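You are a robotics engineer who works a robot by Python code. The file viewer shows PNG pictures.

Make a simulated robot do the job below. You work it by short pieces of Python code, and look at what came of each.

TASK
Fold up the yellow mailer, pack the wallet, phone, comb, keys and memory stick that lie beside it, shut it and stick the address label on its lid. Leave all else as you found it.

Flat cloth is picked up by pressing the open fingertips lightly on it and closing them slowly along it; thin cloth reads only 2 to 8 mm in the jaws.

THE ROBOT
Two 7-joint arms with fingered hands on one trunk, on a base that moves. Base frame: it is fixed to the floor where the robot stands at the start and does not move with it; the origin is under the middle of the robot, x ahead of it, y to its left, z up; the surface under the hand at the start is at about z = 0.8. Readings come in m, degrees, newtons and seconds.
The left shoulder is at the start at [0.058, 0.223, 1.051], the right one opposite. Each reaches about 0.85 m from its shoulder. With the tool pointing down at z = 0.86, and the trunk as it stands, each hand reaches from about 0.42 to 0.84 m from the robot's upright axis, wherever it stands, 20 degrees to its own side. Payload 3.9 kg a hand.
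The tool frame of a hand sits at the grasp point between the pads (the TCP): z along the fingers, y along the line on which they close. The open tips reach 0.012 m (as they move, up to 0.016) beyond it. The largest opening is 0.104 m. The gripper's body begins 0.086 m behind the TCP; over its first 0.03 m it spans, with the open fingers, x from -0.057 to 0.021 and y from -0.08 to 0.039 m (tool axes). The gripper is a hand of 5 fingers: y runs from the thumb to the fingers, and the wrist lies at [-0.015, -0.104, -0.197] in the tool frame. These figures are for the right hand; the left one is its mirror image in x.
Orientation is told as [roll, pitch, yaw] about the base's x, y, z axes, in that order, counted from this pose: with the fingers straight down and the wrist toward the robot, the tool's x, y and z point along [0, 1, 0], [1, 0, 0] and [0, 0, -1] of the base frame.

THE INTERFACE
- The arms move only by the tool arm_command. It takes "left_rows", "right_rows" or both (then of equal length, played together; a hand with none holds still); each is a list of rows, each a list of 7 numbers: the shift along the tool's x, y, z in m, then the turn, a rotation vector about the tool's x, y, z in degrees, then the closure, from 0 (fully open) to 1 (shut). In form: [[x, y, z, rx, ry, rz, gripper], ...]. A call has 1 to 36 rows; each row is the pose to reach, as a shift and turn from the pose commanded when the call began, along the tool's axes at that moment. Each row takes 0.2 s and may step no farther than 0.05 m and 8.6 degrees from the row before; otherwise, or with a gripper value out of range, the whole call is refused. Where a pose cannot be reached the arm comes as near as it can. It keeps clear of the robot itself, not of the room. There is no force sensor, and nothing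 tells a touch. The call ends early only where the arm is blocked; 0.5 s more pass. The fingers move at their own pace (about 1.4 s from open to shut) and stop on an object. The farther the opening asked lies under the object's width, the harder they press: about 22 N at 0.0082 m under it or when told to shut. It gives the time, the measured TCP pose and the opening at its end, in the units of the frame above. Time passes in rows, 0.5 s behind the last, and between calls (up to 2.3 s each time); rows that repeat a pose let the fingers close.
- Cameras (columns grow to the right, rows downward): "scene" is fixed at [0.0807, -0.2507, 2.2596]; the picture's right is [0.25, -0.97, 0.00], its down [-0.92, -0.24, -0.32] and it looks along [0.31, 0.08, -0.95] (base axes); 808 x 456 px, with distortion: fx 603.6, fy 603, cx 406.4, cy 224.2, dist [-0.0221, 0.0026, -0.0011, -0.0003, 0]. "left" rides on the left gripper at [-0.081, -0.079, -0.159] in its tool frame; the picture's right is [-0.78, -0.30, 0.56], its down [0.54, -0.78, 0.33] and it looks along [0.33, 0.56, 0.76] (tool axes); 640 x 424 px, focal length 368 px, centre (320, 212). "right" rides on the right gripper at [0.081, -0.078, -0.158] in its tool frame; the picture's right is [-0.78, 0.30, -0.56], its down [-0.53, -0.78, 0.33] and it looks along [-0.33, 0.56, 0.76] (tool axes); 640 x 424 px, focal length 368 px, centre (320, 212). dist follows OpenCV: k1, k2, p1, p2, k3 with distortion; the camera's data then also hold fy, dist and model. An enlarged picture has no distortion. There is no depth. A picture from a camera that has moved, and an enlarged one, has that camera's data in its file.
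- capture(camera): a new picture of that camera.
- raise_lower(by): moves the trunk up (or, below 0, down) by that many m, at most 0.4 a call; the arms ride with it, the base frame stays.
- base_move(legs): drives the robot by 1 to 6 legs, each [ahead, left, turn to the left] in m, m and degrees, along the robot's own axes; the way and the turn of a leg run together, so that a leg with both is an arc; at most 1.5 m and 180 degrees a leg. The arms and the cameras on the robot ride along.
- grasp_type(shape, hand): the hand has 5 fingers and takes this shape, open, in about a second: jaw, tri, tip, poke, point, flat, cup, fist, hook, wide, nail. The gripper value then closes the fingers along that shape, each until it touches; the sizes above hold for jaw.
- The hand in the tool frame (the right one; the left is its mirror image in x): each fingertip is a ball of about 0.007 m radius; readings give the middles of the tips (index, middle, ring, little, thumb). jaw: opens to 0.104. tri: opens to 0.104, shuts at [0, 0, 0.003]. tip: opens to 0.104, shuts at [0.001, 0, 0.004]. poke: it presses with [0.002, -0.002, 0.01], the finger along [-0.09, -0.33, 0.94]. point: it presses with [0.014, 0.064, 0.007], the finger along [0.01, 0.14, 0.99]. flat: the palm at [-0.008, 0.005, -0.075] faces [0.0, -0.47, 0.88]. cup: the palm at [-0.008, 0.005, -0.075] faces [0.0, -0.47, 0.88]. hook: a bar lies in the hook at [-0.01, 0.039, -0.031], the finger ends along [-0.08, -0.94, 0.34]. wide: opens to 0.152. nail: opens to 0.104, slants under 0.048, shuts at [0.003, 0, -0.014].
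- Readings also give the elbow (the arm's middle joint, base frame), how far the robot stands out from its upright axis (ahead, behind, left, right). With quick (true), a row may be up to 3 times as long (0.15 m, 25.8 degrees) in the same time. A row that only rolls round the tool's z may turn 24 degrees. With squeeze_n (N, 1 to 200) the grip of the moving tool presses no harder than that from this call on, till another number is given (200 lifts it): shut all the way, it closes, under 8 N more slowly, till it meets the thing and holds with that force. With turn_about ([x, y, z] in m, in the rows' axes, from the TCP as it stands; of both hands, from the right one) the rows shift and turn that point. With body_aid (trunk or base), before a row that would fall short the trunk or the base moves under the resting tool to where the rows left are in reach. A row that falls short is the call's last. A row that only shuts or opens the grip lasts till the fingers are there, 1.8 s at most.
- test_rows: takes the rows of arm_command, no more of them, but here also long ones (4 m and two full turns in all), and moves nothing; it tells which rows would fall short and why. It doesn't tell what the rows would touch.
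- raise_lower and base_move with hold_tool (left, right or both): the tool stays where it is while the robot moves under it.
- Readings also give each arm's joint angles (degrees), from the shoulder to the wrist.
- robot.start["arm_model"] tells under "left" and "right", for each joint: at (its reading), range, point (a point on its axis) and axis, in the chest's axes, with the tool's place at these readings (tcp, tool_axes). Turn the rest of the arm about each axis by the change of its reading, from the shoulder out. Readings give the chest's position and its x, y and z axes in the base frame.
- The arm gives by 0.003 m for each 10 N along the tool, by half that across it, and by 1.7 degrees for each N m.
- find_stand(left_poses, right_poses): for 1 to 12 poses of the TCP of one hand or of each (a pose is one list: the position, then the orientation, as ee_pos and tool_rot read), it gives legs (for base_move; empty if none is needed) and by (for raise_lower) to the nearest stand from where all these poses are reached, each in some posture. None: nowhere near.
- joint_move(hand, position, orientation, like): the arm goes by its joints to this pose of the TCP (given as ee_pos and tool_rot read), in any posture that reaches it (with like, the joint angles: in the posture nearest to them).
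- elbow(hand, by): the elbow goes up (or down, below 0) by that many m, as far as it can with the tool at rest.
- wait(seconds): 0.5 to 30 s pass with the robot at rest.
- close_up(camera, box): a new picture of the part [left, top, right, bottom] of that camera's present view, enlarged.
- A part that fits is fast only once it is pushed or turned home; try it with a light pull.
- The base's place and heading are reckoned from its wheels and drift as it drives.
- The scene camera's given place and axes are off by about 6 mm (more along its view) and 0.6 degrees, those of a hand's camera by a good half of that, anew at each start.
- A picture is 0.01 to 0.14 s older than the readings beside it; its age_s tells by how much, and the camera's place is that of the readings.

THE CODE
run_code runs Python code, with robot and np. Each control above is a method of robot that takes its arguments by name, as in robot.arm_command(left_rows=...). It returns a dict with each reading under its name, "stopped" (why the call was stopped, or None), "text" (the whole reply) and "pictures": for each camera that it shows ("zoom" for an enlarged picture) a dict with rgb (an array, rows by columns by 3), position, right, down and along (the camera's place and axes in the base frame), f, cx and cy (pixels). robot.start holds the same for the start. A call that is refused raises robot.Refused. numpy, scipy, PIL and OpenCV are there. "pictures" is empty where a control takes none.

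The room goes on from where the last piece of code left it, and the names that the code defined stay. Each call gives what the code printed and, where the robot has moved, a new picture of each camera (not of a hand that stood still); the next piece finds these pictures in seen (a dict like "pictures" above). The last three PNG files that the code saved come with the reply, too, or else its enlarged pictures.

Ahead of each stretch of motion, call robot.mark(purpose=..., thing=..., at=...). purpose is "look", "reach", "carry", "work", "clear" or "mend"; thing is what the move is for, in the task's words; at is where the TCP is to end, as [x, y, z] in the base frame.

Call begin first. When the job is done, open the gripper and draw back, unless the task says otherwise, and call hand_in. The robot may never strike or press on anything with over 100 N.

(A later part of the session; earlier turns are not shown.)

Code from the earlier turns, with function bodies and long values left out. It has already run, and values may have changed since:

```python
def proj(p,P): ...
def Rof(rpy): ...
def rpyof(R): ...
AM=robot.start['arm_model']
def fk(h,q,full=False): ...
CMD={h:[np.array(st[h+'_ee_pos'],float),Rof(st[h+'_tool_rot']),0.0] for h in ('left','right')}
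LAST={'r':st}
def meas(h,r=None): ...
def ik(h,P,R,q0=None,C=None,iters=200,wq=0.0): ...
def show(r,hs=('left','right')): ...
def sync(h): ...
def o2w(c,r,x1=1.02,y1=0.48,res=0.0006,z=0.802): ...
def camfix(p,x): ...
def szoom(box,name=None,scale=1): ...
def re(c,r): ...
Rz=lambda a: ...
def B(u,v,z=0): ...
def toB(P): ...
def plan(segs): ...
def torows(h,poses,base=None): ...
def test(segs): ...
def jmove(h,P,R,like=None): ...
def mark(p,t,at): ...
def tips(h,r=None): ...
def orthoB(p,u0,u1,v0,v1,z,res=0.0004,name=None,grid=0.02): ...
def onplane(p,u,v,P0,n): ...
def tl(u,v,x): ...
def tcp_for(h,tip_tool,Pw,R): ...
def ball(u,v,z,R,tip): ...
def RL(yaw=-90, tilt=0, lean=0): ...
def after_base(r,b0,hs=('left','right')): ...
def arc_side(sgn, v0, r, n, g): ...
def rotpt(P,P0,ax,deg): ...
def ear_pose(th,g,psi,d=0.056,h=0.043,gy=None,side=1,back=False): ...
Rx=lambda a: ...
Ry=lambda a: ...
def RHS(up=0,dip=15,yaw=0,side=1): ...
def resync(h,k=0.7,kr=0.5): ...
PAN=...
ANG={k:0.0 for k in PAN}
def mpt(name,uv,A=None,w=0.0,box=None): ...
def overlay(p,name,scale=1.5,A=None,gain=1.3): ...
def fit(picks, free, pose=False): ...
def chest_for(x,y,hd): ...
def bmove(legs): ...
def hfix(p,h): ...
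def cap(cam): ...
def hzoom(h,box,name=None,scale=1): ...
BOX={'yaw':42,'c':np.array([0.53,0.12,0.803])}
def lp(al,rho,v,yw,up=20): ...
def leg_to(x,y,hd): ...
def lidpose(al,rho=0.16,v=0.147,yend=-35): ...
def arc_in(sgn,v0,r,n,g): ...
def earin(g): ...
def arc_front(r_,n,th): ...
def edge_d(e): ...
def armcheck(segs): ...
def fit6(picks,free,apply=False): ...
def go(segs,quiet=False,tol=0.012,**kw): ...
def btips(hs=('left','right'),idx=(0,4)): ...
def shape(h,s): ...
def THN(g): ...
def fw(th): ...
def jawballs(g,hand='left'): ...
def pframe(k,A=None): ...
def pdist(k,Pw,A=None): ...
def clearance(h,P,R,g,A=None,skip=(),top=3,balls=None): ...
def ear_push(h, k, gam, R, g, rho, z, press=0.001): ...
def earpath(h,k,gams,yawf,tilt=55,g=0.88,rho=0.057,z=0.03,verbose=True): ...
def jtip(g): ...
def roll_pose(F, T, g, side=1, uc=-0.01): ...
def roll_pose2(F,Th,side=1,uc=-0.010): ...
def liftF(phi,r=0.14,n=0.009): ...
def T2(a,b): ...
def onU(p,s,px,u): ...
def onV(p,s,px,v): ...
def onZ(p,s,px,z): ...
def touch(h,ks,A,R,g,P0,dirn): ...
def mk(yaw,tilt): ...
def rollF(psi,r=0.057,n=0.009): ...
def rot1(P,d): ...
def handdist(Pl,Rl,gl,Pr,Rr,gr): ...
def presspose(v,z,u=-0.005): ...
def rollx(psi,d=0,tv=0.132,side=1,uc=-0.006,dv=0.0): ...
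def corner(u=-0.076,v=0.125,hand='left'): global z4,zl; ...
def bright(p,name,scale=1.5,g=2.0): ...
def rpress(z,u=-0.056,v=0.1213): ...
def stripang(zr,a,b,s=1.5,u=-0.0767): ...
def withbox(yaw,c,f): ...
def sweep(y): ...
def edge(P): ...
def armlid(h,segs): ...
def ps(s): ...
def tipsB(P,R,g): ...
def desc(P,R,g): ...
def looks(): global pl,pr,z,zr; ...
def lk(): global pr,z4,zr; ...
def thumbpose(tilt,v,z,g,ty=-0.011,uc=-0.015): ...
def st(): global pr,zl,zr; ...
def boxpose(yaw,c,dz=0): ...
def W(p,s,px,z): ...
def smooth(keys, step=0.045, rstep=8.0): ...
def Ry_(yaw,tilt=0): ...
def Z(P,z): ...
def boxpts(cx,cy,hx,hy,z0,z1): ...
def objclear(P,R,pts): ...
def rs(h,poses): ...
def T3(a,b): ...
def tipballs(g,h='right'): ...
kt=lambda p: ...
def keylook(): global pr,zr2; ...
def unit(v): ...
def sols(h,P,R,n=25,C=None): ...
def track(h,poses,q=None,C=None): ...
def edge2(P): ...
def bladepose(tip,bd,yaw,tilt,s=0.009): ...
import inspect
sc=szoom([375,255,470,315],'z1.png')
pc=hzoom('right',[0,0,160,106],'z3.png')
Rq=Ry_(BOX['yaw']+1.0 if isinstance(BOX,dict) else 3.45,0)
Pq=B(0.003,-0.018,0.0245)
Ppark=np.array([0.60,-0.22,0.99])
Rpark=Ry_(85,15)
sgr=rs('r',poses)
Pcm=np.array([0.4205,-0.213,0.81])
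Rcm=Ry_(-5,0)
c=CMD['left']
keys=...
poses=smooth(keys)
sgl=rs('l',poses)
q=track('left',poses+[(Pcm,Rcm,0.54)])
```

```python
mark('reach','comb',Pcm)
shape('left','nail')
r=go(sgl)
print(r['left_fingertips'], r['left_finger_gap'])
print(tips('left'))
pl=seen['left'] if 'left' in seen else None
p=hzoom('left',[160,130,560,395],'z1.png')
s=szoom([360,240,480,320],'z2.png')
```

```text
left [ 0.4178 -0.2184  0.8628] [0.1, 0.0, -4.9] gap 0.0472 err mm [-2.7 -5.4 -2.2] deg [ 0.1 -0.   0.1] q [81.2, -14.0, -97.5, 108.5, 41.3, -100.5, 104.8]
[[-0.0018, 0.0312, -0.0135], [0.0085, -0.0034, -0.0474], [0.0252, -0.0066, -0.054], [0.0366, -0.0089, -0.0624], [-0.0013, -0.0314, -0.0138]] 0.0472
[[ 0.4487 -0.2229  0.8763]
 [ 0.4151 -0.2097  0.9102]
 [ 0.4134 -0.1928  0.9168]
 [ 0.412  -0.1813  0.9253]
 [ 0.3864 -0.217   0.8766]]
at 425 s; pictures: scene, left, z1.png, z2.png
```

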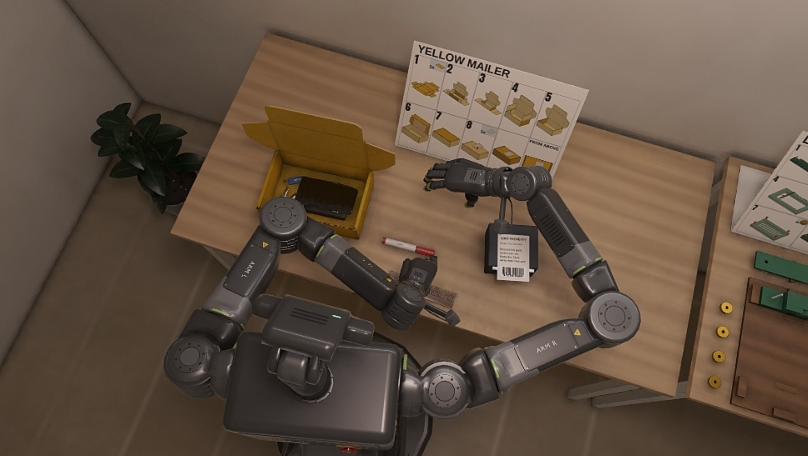

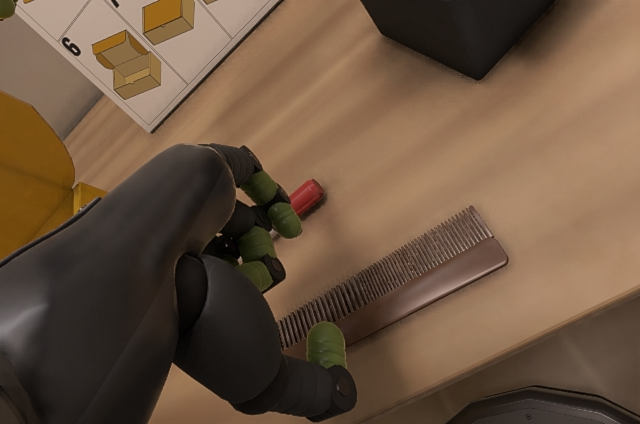

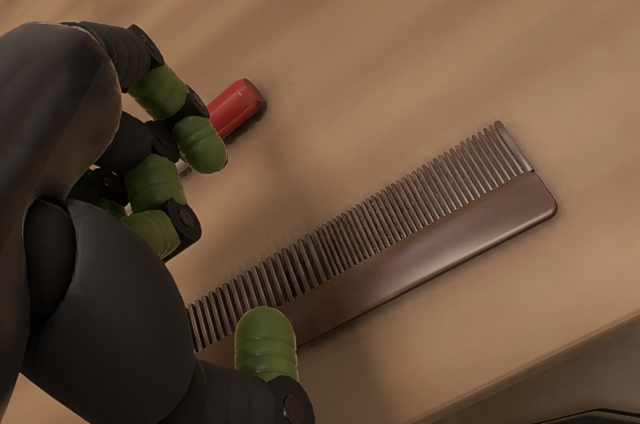

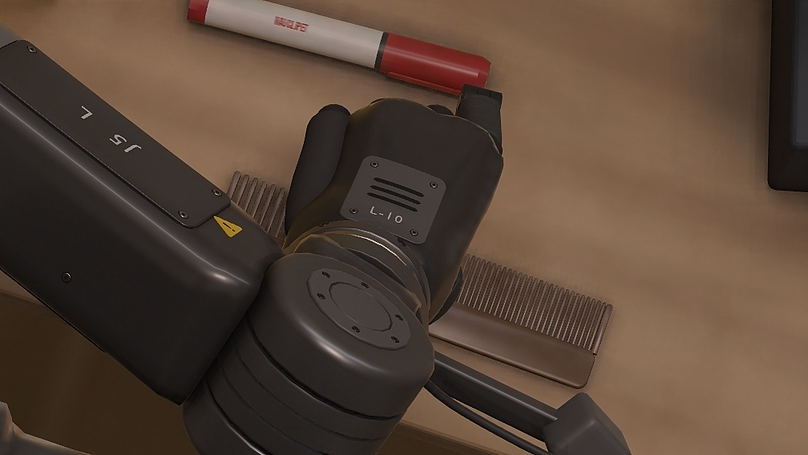

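```python
A=[W(p,1,px,0.805) for px in [(499,121),(190,305),(400,179)]]
Bk=[W(p,1,px,0.804) for px in [(550,217),(300,346),(420,284)]]
for a in A+Bk: print(np.round(a,4))
n=np.array([np.cos(np.radians(-5)),np.sin(np.radians(-5)),0]); t=np.array([-n[1],n[0],0])
print([round(float(a@n),4) for a in A],[round(float(a@n),4) for a in Bk])
print('scene',[round(float((W(sc,1,px,0.805)+[.002,.002,0])@n),4) for px in [(160,115),(661,294),(135,232),(622,405)]])
print('right cam',[round(float((W(pc,1,px,0.805))@n),4) for px in [(480,150),(8,385)]])
T=tips('left'); print('tips n',T[0]@n,T[4]@n,(T[0]+T[4])@n/2, 't',T[0]@t,T[4]@t)
print('comb t',A[0]@t, (W(sc,1,(160,115),0.805)+[.002,.002,0])@t,(W(sc,1,(661,294),0.805)+[.002,.002,0])@t)
print('tip px',proj(p,T[0]) if True else 0, proj(p,T[4]))
```

```text
[ 0.4323 -0.3008  0.805 ]
[ 0.4453 -0.1448  0.805 ]
[ 0.4362 -0.2579  0.805 ]
[ 0.3934 -0.2935  0.804 ]
[ 0.4026 -0.1877  0.804 ]
[ 0.3978 -0.2428  0.804 ]
[0.4569, 0.4562, 0.457] [0.4175, 0.4174, 0.4174]
scene [0.4572, 0.4571, 0.4174, 0.418]
right cam [0.4566, 0.4572]
tips n 0.46644809426809797 0.40384731786432376 0.43514770606621084 t -0.18292435491219441 -0.18253413758869746
comb t -0.26197793759618443 -0.08788686293448704 -0.2623589843268716
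tip px [[217.0833 152.9514]] [[274.2091 334.204 ]]
at 425 s; pictures: none, as the robot has not moved
```

```python
c=CMD['left']
Pc=c[0]+0.0018*n+0.0045*t
Pc[2]=0.7945
r=go([{'l':(Z(Pc,0.825),Rcm,0.54),'n':1},{'l':(Z(Pc,0.806),Rcm,0.54),'n':1},{'l':(Z(Pc,0.800),Rcm,0.54),'n':1}])
T=tips('left'); print(T[[0,4]],'n',T[0]@n,T[4]@n,(T[0]+T[4])@n/2)
p=hzoom('left',[170,170,410,329+20],'z1.png')
```

```text
left [ 0.4225 -0.2118  0.7994] [0.2, 0.1, -5.0] gap 0.0472 err mm [-0.2 -3.1 -0.6] deg [ 0.2  0.1 -0. ] q [65.7, -10.3, -98.5, 105.1, 25.6, -100.1, 96.3]
[[ 0.4534 -0.2164  0.8128]
 [ 0.3911 -0.2104  0.8133]] n 0.47057534956060404 0.4079759715473185 0.4392756605539613
at 427 s; pictures: scene, left, z1.png
```

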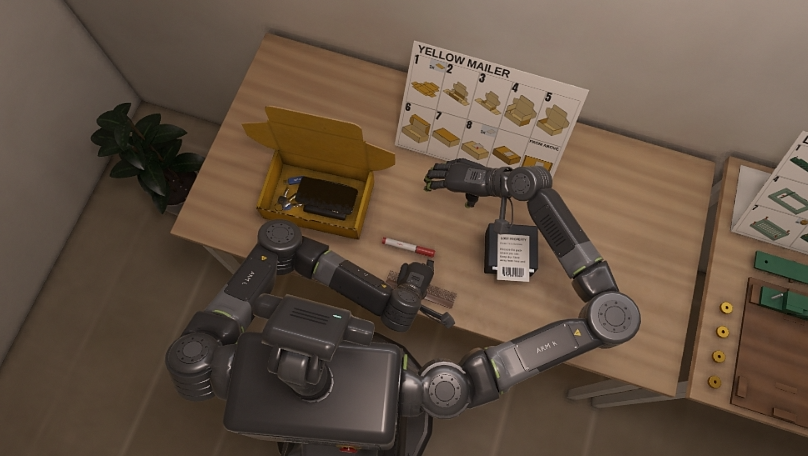

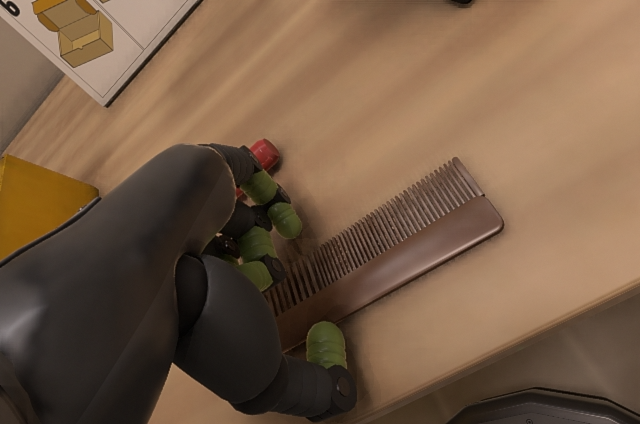

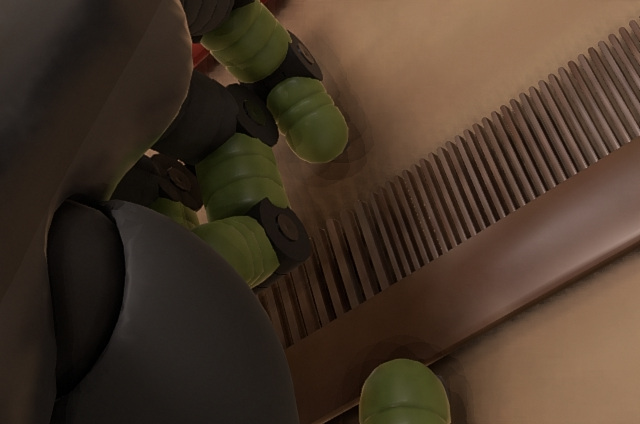

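```python
Pc2=Z(Pc-0.0022*n,0.7930)
r=go([{'l':(Z(Pc2,0.798),Rcm,0.54),'n':1},{'l':(Pc2,Rcm,0.54),'n':1}])
T=tips('left'); print(T[[0,4]],'n',T[0]@n,T[4]@n,(T[0]+T[4])@n/2)
r=go([{'l':(Pc2,Rcm,1.0),'n':1},{'l':(Pc2,Rcm,1.0),'n':3}],squeeze_n=5)
T=tips('left'); print(T[[0,4]],'n',T[0]@n,T[4]@n,(T[0]+T[4])@n/2)
p=hzoom('left',[170,170,410,329+20],'z1.png')
```

```text
left [ 0.4193 -0.2111  0.7931] [0.1, 0.0, -5.0] gap 0.0474 err mm [-1.2 -2.6  0.1] deg [ 0.1 -0.  -0. ] q [61.8, -9.5, -97.3, 105.3, 21.8, -101.1, 93.7]
[[ 0.4502 -0.2156  0.8066]
 [ 0.3884 -0.2089  0.8074]] n 0.4673030142038996 0.40510301420389955 0.43620301420389956
left [ 0.4183 -0.21    0.7935] [0.1, 0.0, -5.0] gap 0.0354 err mm [-2.2 -1.5  0.5] deg [ 0.1 -0.  -0. ] q [61.8, -9.5, -97.4, 105.4, 21.8, -101.1, 93.7]
[[ 0.4427 -0.2139  0.8076]
 [ 0.392  -0.2091  0.8084]] n 0.45961094818878534 0.4087109481887854 0.43416094818878537
at 429 s; pictures: scene, left, z1.png
```

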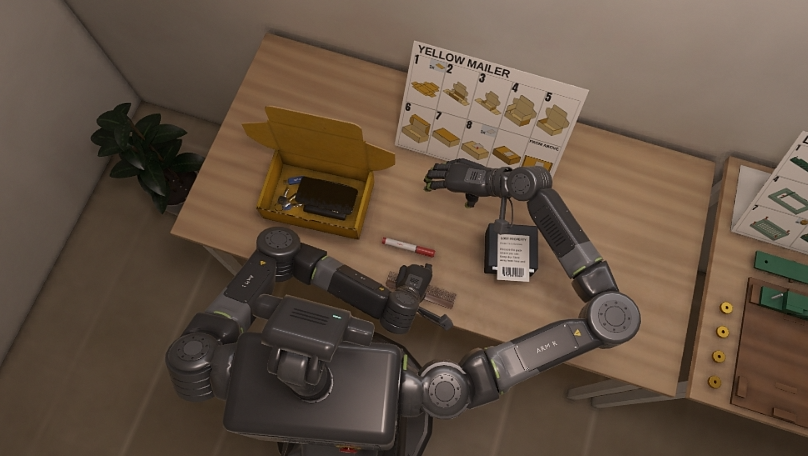

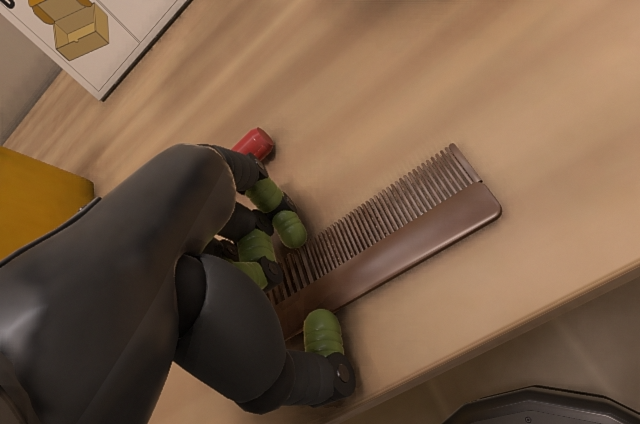

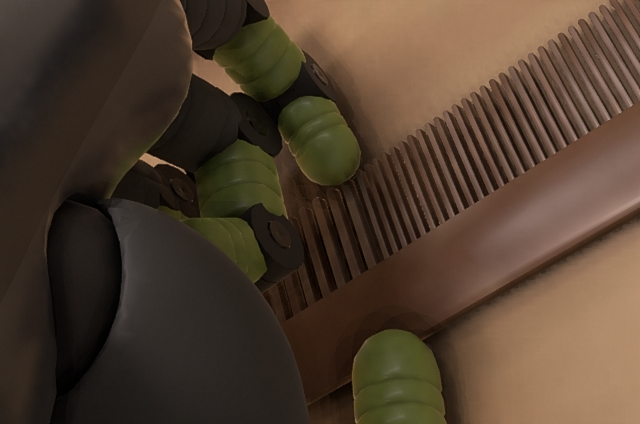

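```python
Pcp=B(0.003,-0.012,0.02)
mark('carry','comb',Pcp)
r=go([{'l':(Pc2+[0,0,0.008*k],Rcm,1.0),'n':1} for k in range(1,5)])
print(r['left_fingertips'])
p=hzoom('left',[200,110,560,349],'z1.png')
```

```text
left [ 0.4182 -0.2084  0.825 ] [0.2, 0.0, -5.0] gap 0.0345 err mm [-2.3  0.1 -0. ] deg [ 0.2 -0.  -0. ] q [60.9, -9.8, -91.9, 108.3, 21.6, -106.4, 89.6]
[[-0.0017, 0.0246, -0.0141], [0.0099, -0.0027, -0.0569], [0.0254, -0.006, -0.0642], [0.0375, -0.0064, -0.0692], [-0.0014, -0.0263, -0.0149]]
at 431 s; pictures: scene, left, z1.png
```

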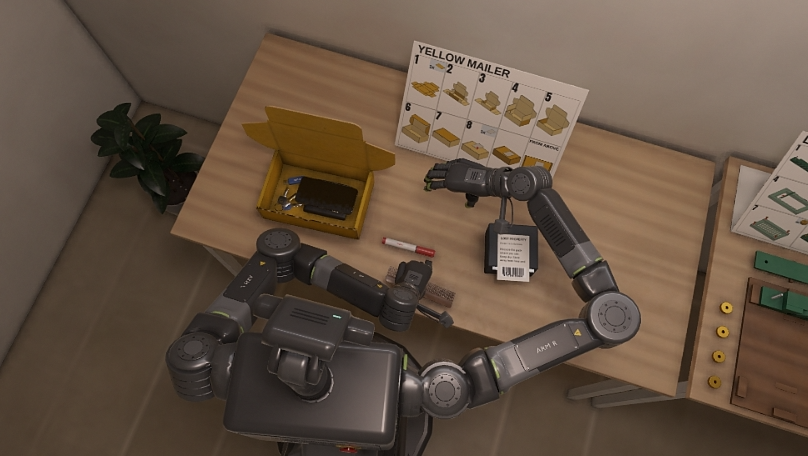

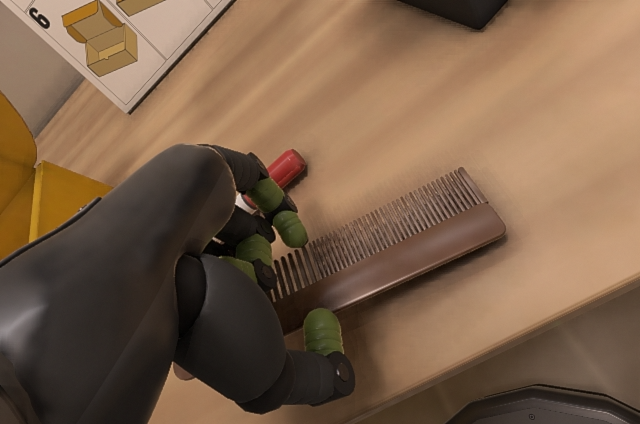

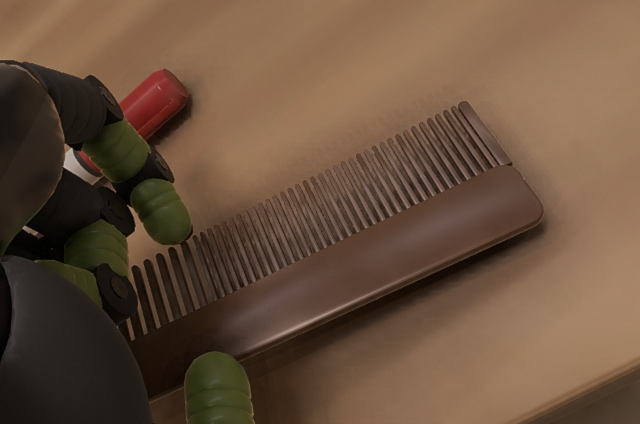

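```python
s=szoom([375,250,470,312],'z2.png')
pr2=hzoom('right',[0,120,180,300],'z3.png')
```

```text
at 431 s; pictures: z2.png, z3.png
```

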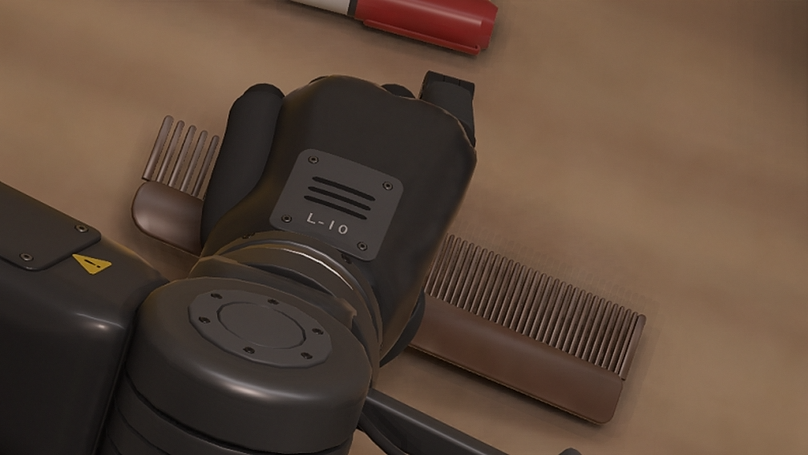

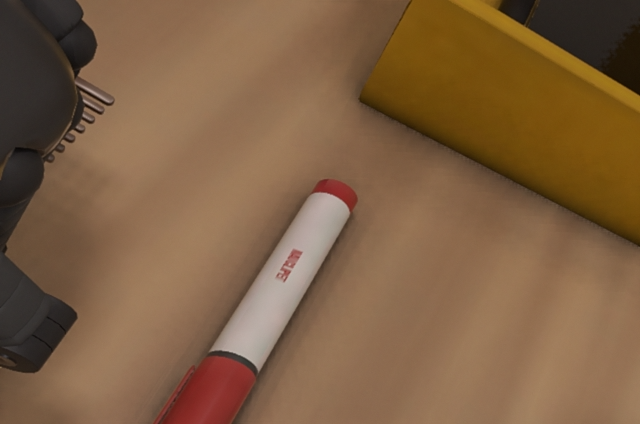

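```python
def ray_(p,px):
    d=np.array(p['along'])+np.array(p['right'])*(px[0]-p['cx'])/p['f']+np.array(p['down'])*(px[1]-p['cy'])/p['f']
    return np.array(p['position'],float),d/np.linalg.norm(d)
def tri(*obs):
    A=np.zeros((3,3));b=np.zeros(3)
    for p,px,off in obs:
        o,d=ray_(p,px); o=o+off
        M=np.eye(3)-np.outer(d,d);A+=M;b+=M@o
    X=np.linalg.solve(A,b)
    res=[np.linalg.norm(np.cross(X-ray_(p,px)[0]-off,ray_(p,px)[1])) for p,px,off in obs]
    return X,res
O3=np.array([.002,.002,0]); Z3=np.zeros(3)
print('right tooth',tri((s,(642,316),O3),(p,(464,104),Z3)))
print('right spine corner',tri((s,(607,420),O3),(p,(541,218),Z3)))
print('left tooth',tri((s,(168,117),O3),(pr2,(112,100),Z3)))
```

```text
right tooth (array([ 0.4305, -0.2961,  0.8171]), [np.float64(0.0007983093878341092), np.float64(0.0007983093878341376)])
right spine corner (array([ 0.395 , -0.2927,  0.8098]), [np.float64(0.001347998379118403), np.float64(0.001347998379118372)])
left tooth (array([ 0.4464, -0.1283,  0.853 ]), [np.float64(0.0006023948597813624), np.float64(0.0006023948597812406)])
at 431 s; pictures: none, as the robot has not moved
```

```python
P0=CMD['left'][0].copy()
r=go([{'l':(P0+[0.0005*k,0.001*k*k,0.009*k],Rcm,1.0),'n':1} for k in range(1,5)])
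p=hzoom('left',[200,110,560,349],'z1.png')
```

```text
left [ 0.4204 -0.1916  0.8591] [0.1, 0.0, -5.0] gap 0.0345 err mm [-2.1  0.9 -1.9] deg [ 0.1 -0.  -0. ] q [66.5, -8.4, -89.5, 112.8, 27.9, -108.8, 91.4]
at 432 s; pictures: scene, left, z1.png
```

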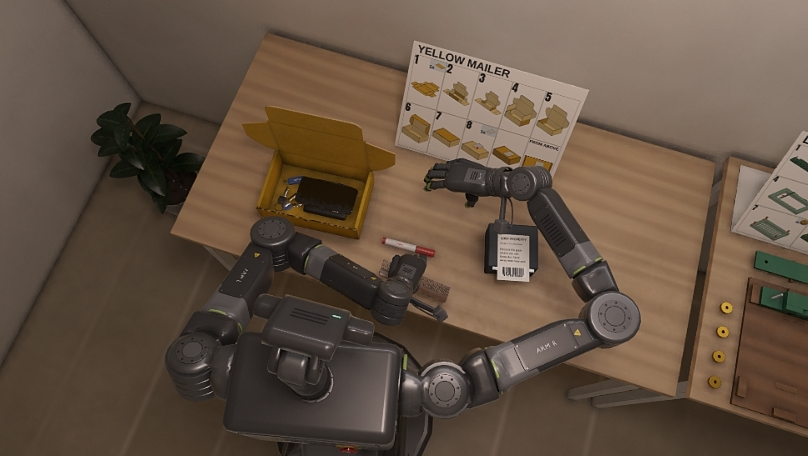

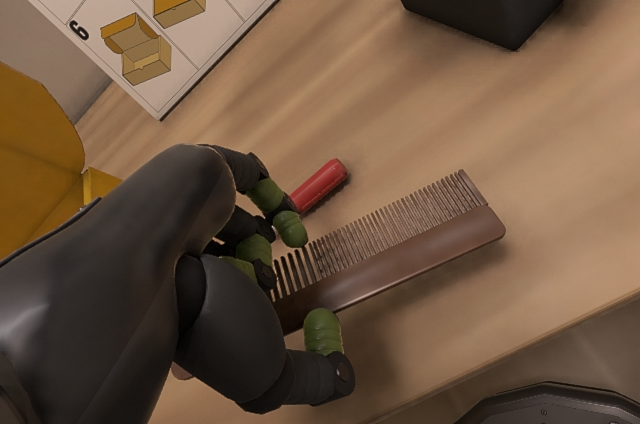

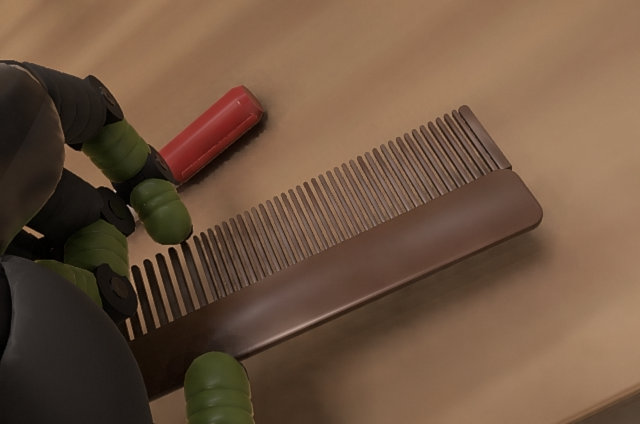

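```python
Rcp=Ry_(2.5,0)
Pcp=B(0.003,-0.001,0.025)
c=CMD['left']
keys=[(c[0],c[1],1.0),(np.array([0.44,-0.14,0.915]),Ry_(-4,0),1.0),(np.array([0.50,-0.02,0.945]),Ry_(-1,0),1.0),(Pcp+[-0.012,-0.012,0.112],Rcp,1.0),(Pcp+[0,0,0.05],Rcp,1.0)]
poses=smooth(keys,0.028,6)
for P,R,g in poses:
    cs=[toB(P+R@np.array([a*0.088,b*0.02,-0.005-a*0.022])) for a in(-1,1) for b in (-1,1)]
    print(np.round(P,3), clearance('left',P,R,0.55,top=1), np.round(cs[0],3), np.round(cs[3],3))
sgl=rs('l',poses)
test(sgl+[{'l':(Pcp,Rcp,1.0),'n':2}])
```

```text
[ 0.426 -0.178  0.88 ] [(110.5, 'outR', 't3')] [-0.196 -0.357  0.06 ] [-0.134 -0.188  0.104]
[ 0.431 -0.163  0.898] [(98.1, 'outR', 't3')] [-0.19  -0.342  0.078] [-0.129 -0.173  0.122]
[ 0.437 -0.147  0.911] [(86.9, 'outR', 't3')] [-0.183 -0.327  0.091] [-0.123 -0.156  0.135]
[ 0.444 -0.13   0.92 ] [(75.5, 'outR', 't3')] [-0.175 -0.31   0.1  ] [-0.116 -0.139  0.144]
[ 0.453 -0.111  0.927] [(65.5, 'outR', 't2')] [-0.165 -0.292  0.107] [-0.108 -0.12   0.151]
[ 0.462 -0.091  0.934] [(54.3, 'outR', 't2')] [-0.154 -0.272  0.114] [-0.098 -0.101  0.158]
[ 0.473 -0.07   0.939] [(49.2, 'outR', 't2')] [-0.142 -0.252  0.119] [-0.087 -0.08   0.163]
[ 0.484 -0.049  0.943] [(48.1, 'outR', 't1')] [-0.129 -0.232  0.123] [-0.076 -0.06   0.167]
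[ 0.495 -0.029  0.945] [(48.5, 'inR', 't1')] [-0.116 -0.213  0.125] [-0.065 -0.04   0.169]
[ 0.506 -0.009  0.945] [(49.3, 'inR', 't0')] [-0.103 -0.194  0.125] [-0.053 -0.02   0.169]
[0.52  0.013 0.945] [(52.3, 'front', 't4')] [-0.088 -0.172  0.125] [-0.04   0.002  0.169]
[0.534 0.036 0.944] [(50.1, 'front', 't4')] [-0.071 -0.15   0.124] [-0.025  0.024  0.168]
[0.549 0.058 0.943] [(51.4, 'front', 't4')] [-0.055 -0.13   0.123] [-0.011  0.046  0.167]
[0.561 0.075 0.942] [(53.1, 'lid', 'p3')] [-0.041 -0.113  0.122] [0.001 0.063 0.166]
[0.57  0.087 0.94 ] [(44.2, 'lid', 'p3')] [-0.031 -0.102  0.12 ] [0.009 0.074 0.164]
[0.576 0.093 0.931] [(38.3, 'lid', 'p2')] [-0.024 -0.096  0.111] [0.015 0.081 0.155]
[0.58  0.098 0.907] [(34.0, 'lid', 'p2')] [-0.02  -0.091  0.087] [0.02  0.085 0.131]
[0.583 0.1   0.878] [(31.7, 'lid', 'p2')] [-0.017 -0.089  0.058] [0.023 0.087 0.102]
20 rows: every row is in reach
left fingertips at the last pose, as now bent (base frame): [[0.606, 0.099, 0.842], [0.578, 0.108, 0.885], [0.574, 0.124, 0.892], [0.574, 0.136, 0.897], [0.556, 0.097, 0.843]]
at 432 s; pictures: scene
```

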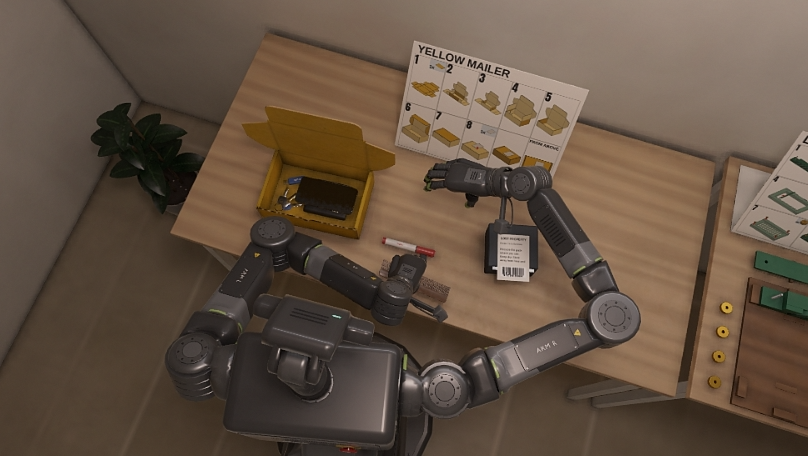

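```python
r=go(sgl)
s=szoom([240,130,400,250],'z2.png')
print(toB(meas('left',r)[0]))
```

```text
left [0.584  0.1016 0.8793] [0.3, 0.1, 2.5] gap 0.0345 err mm [1.1 1.4 1.3] deg [ 0.3  0.1 -0. ] q [81.8, 38.9, -86.1, 112.2, 45.5, -75.6, 69.4]
[0.0041 0.0004 0.0763]
at 436 s; pictures: scene, left, z2.png
```

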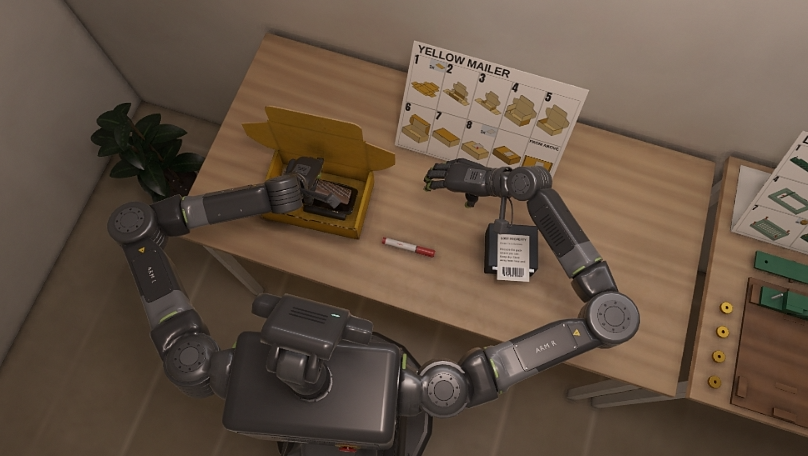

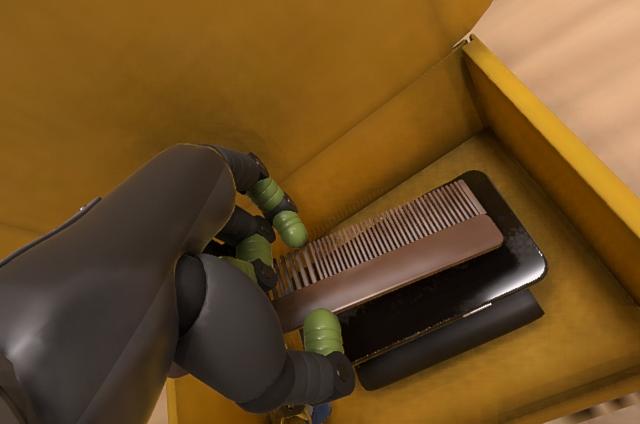

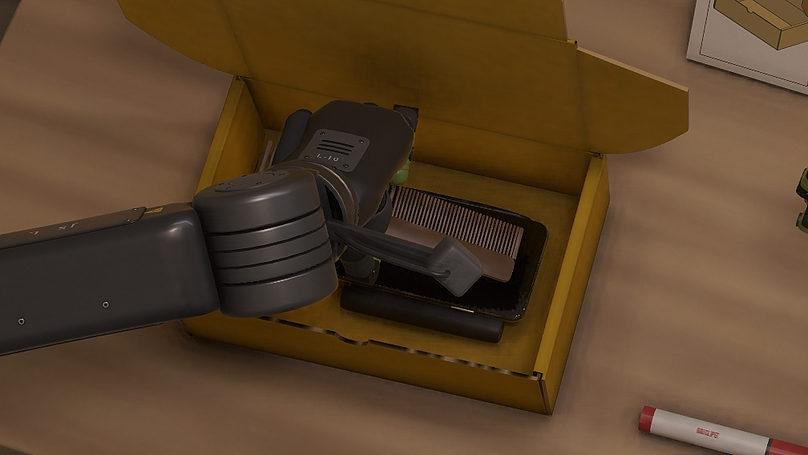

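```python
Pcp=B(0.002,-0.002,0.0235)
r=go([{'l':(Pcp+[0,0,0.028],Rcp,1.0),'n':1},{'l':(Pcp+[0,0,0.008],Rcp,1.0),'n':2},{'l':(Pcp,Rcp,1.0),'n':1}])
print(toB(meas('left',r)[0]))
Pup=Pcp+[-0.01,0.01,0.10]
mark('clear','comb',Pup)
r=go([{'l':(Pcp,Rcp,0.545),'n':1},{'l':(Pcp+[0,0,0.002],Rcp,0.545),'n':2},{'l':(Pcp+[0,0,0.03],Rcp,0.545),'n':2},{'l':(Pup,Rcp,0.545),'n':2}],squeeze_n=200)
s=szoom([230,90,410,250],'z2.png')
```

```text
left [0.5816 0.0978 0.8269] [0.3, 0.1, 2.5] gap 0.034 err mm [-0.4 -1.3  0.4] deg [ 0.3  0.1 -0. ] q [75.6, 38.1, -88.4, 109.9, 38.2, -71.7, 71.4]
[ 0.0016 -0.0033  0.0239]
left [0.5705 0.1105 0.927 ] [0.3, 0.1, 2.5] gap 0.0481 err mm [-1.5  1.4  0.5] deg [ 0.3  0.1 -0. ] q [85.8, 41.6, -82.8, 115.8, 51.4, -79.5, 67.7]
at 440 s; pictures: scene, left, z2.png
```

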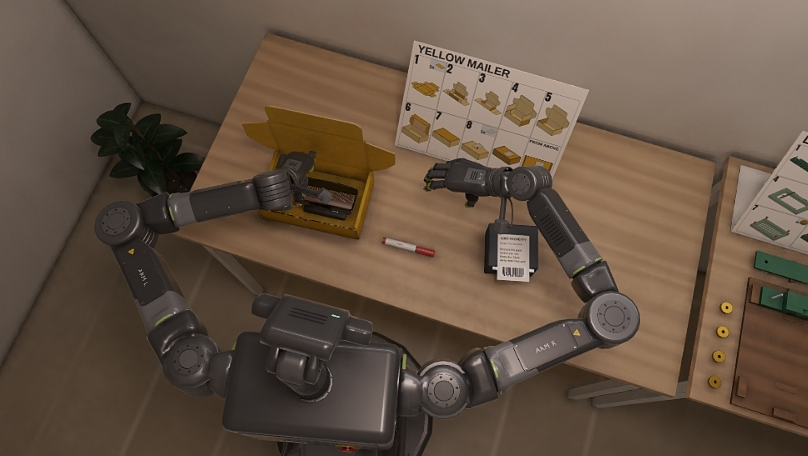

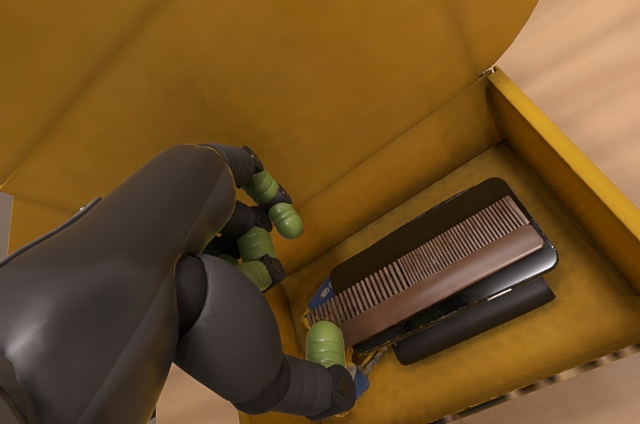

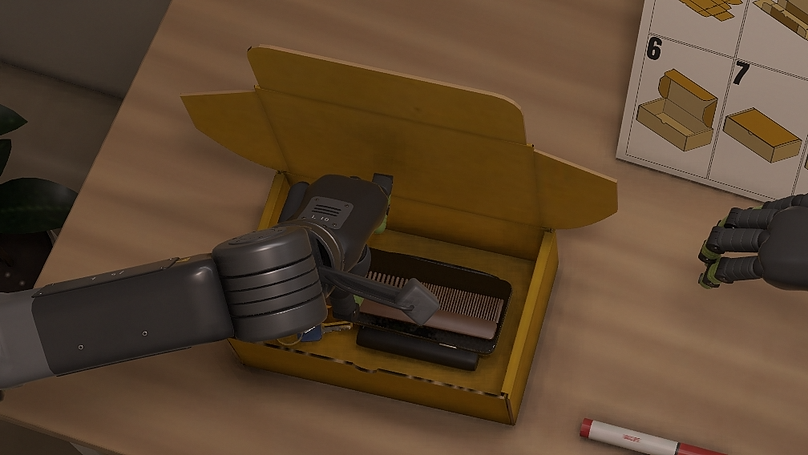

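```python
print(BOX); print(ANG)
for k,v in PAN.items():
    if k in('lid','tuck','flL','flR','back','front'): print(k,v)
print(list(PAN.keys()))
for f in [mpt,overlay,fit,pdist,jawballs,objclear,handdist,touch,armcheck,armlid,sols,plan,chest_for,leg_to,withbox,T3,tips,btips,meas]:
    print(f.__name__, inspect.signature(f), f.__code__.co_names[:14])
overlay(s,'z1.png',1)
```

```text
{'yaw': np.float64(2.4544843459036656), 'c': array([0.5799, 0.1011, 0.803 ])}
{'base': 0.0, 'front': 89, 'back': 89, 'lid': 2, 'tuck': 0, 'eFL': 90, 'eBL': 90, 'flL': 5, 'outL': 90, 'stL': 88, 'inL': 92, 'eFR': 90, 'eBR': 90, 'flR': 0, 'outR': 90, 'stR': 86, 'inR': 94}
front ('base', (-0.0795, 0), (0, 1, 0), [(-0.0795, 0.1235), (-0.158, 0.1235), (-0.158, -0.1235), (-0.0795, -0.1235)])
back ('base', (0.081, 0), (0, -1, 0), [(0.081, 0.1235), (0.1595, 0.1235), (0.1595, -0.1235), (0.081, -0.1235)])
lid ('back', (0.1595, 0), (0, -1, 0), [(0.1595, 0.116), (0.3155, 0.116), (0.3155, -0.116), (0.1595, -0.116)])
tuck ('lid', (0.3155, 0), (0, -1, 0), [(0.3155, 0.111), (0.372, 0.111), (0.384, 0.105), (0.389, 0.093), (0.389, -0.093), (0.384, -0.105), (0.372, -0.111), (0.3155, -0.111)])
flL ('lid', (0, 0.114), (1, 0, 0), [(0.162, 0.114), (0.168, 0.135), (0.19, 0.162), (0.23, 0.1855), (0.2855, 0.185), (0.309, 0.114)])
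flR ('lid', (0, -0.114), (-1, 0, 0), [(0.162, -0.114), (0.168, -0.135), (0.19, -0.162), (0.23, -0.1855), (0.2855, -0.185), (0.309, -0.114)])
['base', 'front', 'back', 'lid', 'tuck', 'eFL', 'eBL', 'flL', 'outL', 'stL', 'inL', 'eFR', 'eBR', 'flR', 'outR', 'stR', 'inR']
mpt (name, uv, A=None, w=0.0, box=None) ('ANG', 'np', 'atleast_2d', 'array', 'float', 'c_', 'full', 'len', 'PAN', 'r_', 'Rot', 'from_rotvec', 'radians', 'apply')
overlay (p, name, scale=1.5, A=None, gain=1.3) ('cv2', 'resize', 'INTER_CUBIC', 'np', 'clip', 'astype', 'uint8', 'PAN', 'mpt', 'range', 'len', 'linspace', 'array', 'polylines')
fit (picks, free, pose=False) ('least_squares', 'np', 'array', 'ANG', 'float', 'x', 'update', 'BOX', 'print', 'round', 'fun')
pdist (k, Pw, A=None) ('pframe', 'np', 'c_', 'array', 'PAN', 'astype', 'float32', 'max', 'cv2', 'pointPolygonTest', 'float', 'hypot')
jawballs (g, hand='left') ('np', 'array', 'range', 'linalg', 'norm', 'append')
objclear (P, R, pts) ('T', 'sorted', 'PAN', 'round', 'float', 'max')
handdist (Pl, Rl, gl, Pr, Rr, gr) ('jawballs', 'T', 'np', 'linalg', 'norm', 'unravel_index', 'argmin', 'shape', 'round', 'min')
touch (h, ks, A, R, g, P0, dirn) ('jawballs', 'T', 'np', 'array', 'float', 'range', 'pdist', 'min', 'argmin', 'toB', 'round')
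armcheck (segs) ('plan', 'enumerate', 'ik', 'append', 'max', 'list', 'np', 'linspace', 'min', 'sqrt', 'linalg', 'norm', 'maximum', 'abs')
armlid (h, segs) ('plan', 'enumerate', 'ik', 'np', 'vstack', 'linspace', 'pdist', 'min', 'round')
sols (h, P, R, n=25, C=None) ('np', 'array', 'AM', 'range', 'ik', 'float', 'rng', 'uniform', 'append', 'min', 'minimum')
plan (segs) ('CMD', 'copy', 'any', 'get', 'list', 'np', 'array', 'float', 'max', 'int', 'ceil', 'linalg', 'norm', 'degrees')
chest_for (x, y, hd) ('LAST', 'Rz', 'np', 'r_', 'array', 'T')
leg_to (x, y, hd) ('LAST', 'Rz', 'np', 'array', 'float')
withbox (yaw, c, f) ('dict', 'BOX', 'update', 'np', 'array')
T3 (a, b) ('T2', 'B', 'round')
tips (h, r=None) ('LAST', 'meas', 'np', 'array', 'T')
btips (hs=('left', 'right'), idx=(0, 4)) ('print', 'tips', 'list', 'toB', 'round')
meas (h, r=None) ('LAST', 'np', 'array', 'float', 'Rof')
at 440 s; pictures: z1.png
```

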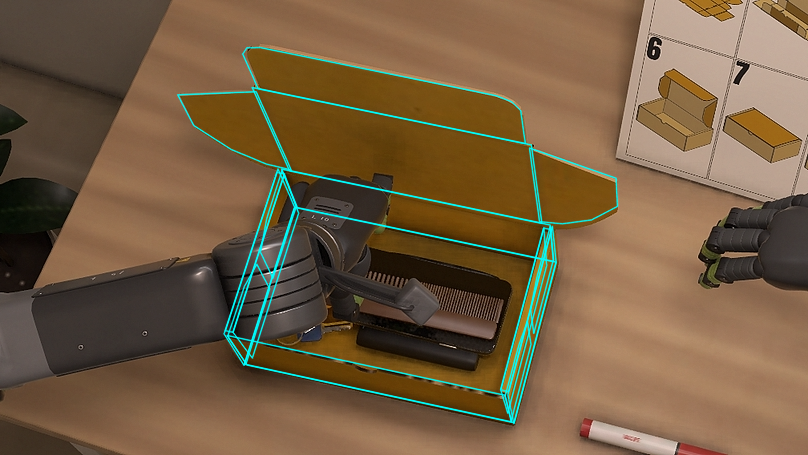

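```python
mark('reach','mailer lid tuck flap',B(0.05,-0.03,0.33))
shape('right','flat')
r=LAST['r']
print(r['right_fingertips'], r['right_finger_gap'], CMD['right'][2])
print(AM['right'] if 'AM' in globals() else None)
sz=szoom([390,60,600,195],'z1.png')
```

```text
[[0.0116, 0.0945, -0.0224], [-0.0106, 0.1024, -0.0157], [-0.0313, 0.0945, -0.0208], [-0.0527, 0.0721, -0.0306], [0.0473, 0.0528, -0.0449]] 0.0957 0
{'at': [35.35, 111.55, -12.33, 119.03, 98.52, -59.24, 26.45], 'range': [[-66.0, 170.0], [-23.0, 147.0], [-147.0, 147.0], [2.0, 144.0], [-164.0, 164.0], [-115.0, 115.0], [-172.0, 172.0]], 'point': [[0.0386, -0.1515, 0.0007], [0.0385, -0.221, 0.0009], [0.0176, -0.3124, 0.0305], [-0.0131, -0.5271, 0.1076], [0.0792, -0.507, 0.1369], [0.2643, -0.4283, 0.1796], [0.3043, -0.4284, 0.1418]], 'axis': [[-0.0003, -1.0, 0.0019], [-0.8149, -0.0008, -0.5796], [-0.2132, -0.9295, 0.3011], [-0.3525, 0.3606, 0.8635], [0.9002, 0.3828, 0.2076], [0.3051, -0.8946, 0.3265], [0.7274, -0.0023, -0.6862]], 'slides': [False, False, False, False, False, False, False], 'tcp': [0.4004, -0.4139, 0.0026], 'tool_axes': [[0.0006, 1.0, -0.0028], [0.9858, -0.0001, 0.168], [0.168, -0.0028, -0.9858]]}
at 441 s; pictures: scene, right, z1.png
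```

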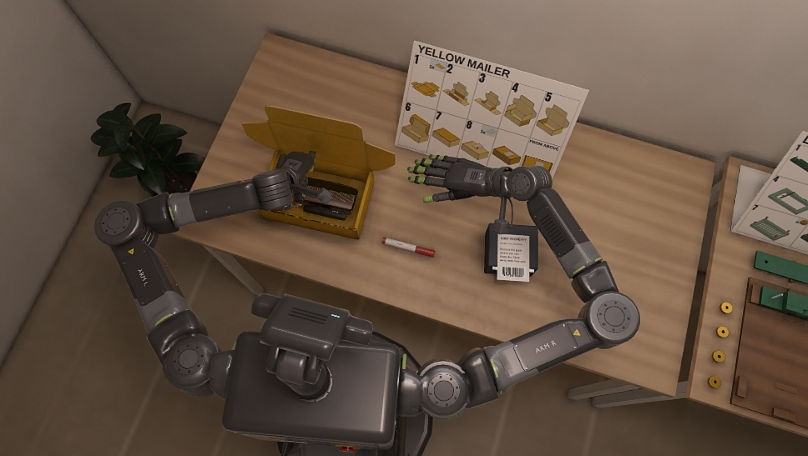

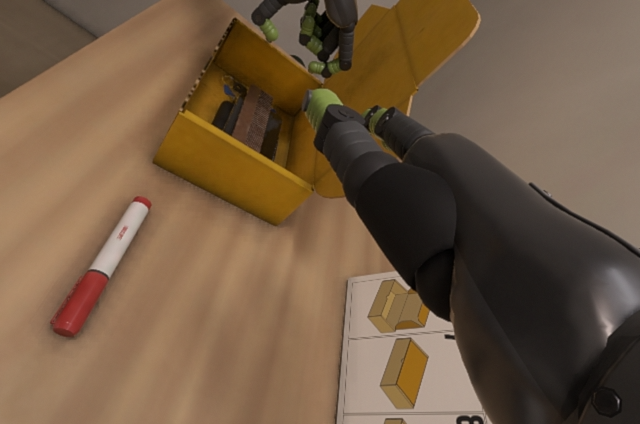

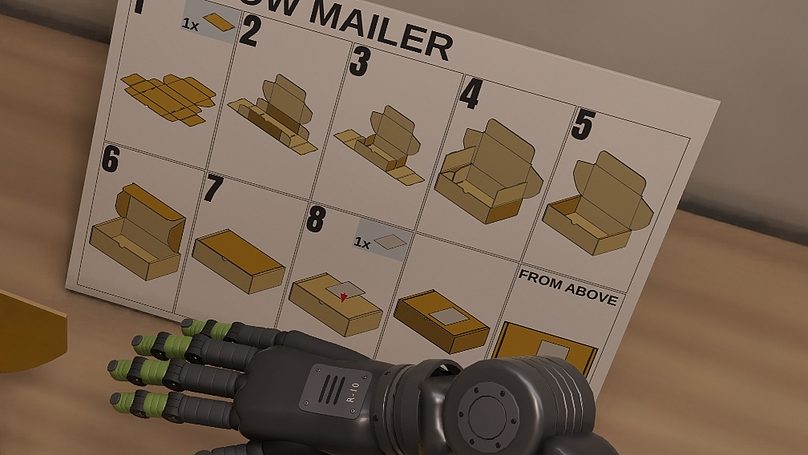

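```python
pl=hzoom('left',[450,35,540,95],'z1.png')
pr=hzoom('right',[280,150,370,210],'z2.png')
pr3=hzoom('right',[300,0,520,146],'z3.png')
```

```text
at 441 s; pictures: z1.png, z2.png, z3.png
```

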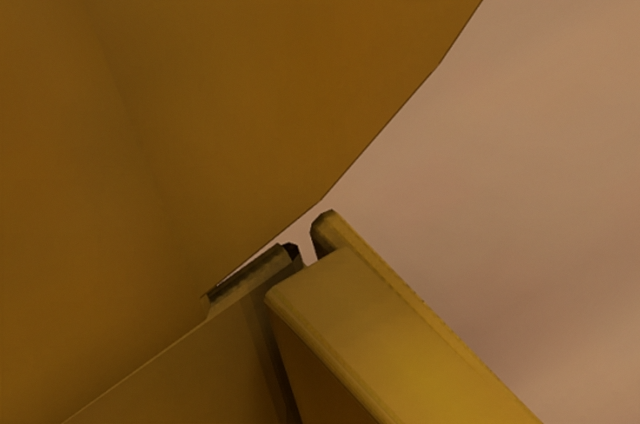

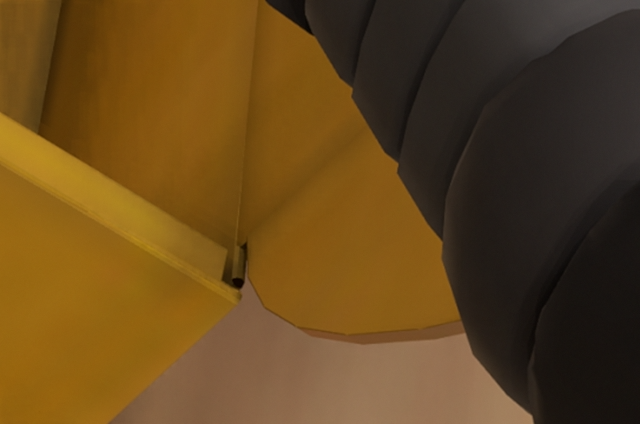

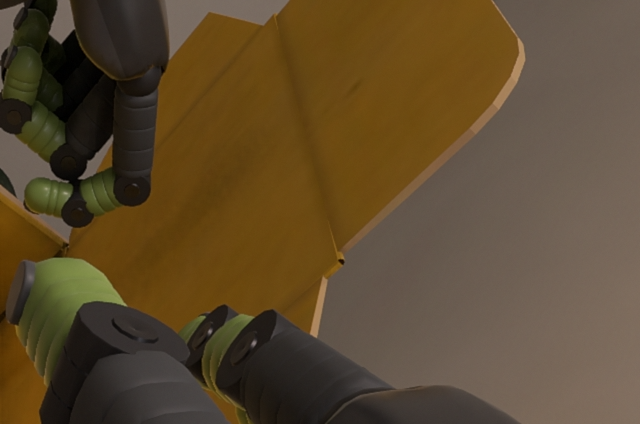

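```python
for px in [(205,293),(322,200),(440,63)]:
    print('flap',np.round(onU(pl,1,px,0.0805),4))
for px in [(268,295),(345,247),(330,210),(285,245)]:
    print('ridge u.076',np.round(onU(pl,1,px,0.076),4),' u.081',np.round(onU(pl,1,px,0.081),4))
for px in [(340,252),(478,130),(500,103),(520,60),(515,40)]:
    print('tuck',np.round(onV(pr3,1,px,-0.111),4))
for px in [(246,243)]:
    print('root',np.round(onV(pr,1,px,-0.114),4))
print(np.round(onV(pr3,1,(340,262),-0.116),4))
```

```text
flap [ 0.0805 -0.118   0.0802]
flap [ 0.0805 -0.1293  0.0812]
flap [ 0.0805 -0.1411  0.0868]
ridge u.076 [ 0.076  -0.1214  0.0805]  u.081 [ 0.081  -0.1229  0.0741]
ridge u.076 [ 0.076  -0.1284  0.0797]  u.081 [ 0.081  -0.1301  0.0734]
ridge u.076 [ 0.076  -0.1281  0.085 ]  u.081 [ 0.081  -0.1298  0.0789]
ridge u.076 [ 0.076  -0.1239  0.0847]  u.081 [ 0.081  -0.1255  0.0785]
tuck [ 0.0821 -0.111   0.2353]
tuck [ 0.0839 -0.111   0.286 ]
tuck [ 0.0824 -0.111   0.2945]
tuck [ 0.0769 -0.111   0.3049]
tuck [ 0.0714 -0.111   0.3071]
root [ 0.0818 -0.114   0.0795]
[ 0.0821 -0.116   0.2344]
at 441 s; pictures: none, as the robot has not moved
```

```python
pl2=hzoom('left',[472,58,512,85],'z1.png')
pr2=hzoom('right',[295,175,335,201],'z2.png')
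bright(pl2,'z1.png',1,1.8); bright(pr2,'z2.png',1,1.8)
```

```text
at 441 s; pictures: z1.png, z2.png
```

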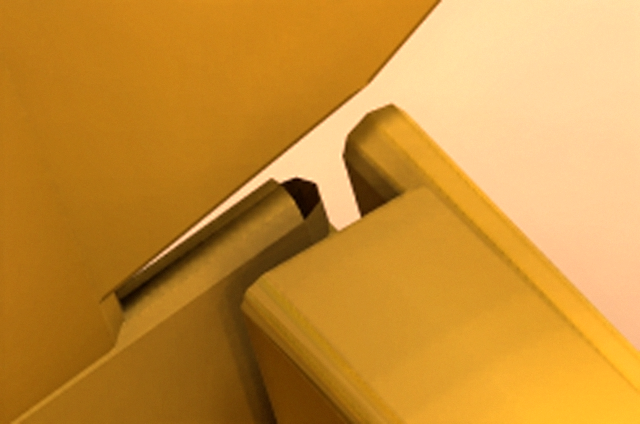

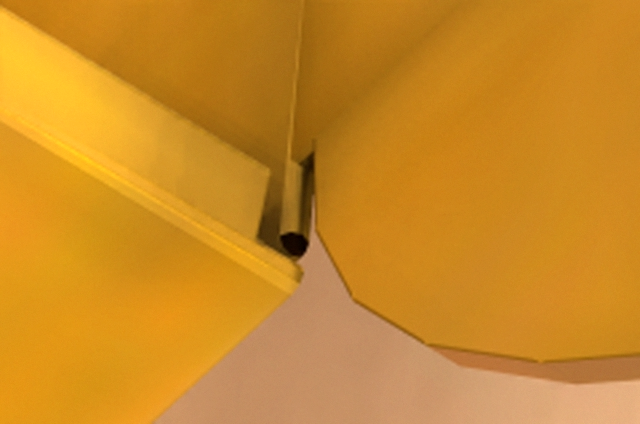

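```python
for nm,a,b in [('root',(100,300),(314,141)),('v1',(368,85),(317,230)),('ridge in',(252,290),(268,170)),('ridge out',(422,188),(258,238)),('cyl',(285,180),(293,232))]:
    X,res=tri((pl2,a,Z3),(pr2,b,Z3)); print(nm,np.round(toB(X),4),round(res[0]*1000,1))
```

```text
root [ 0.0792 -0.117   0.0825] 0.5
v1 [ 0.0786 -0.1283  0.0845] 0.6
ridge in [ 0.0761 -0.1213  0.0815] 0.6
ridge out [ 0.0759 -0.1281  0.0809] 0.7
cyl [ 0.0796 -0.1249  0.0809] 0.1
at 441 s; pictures: none, as the robot has not moved
```

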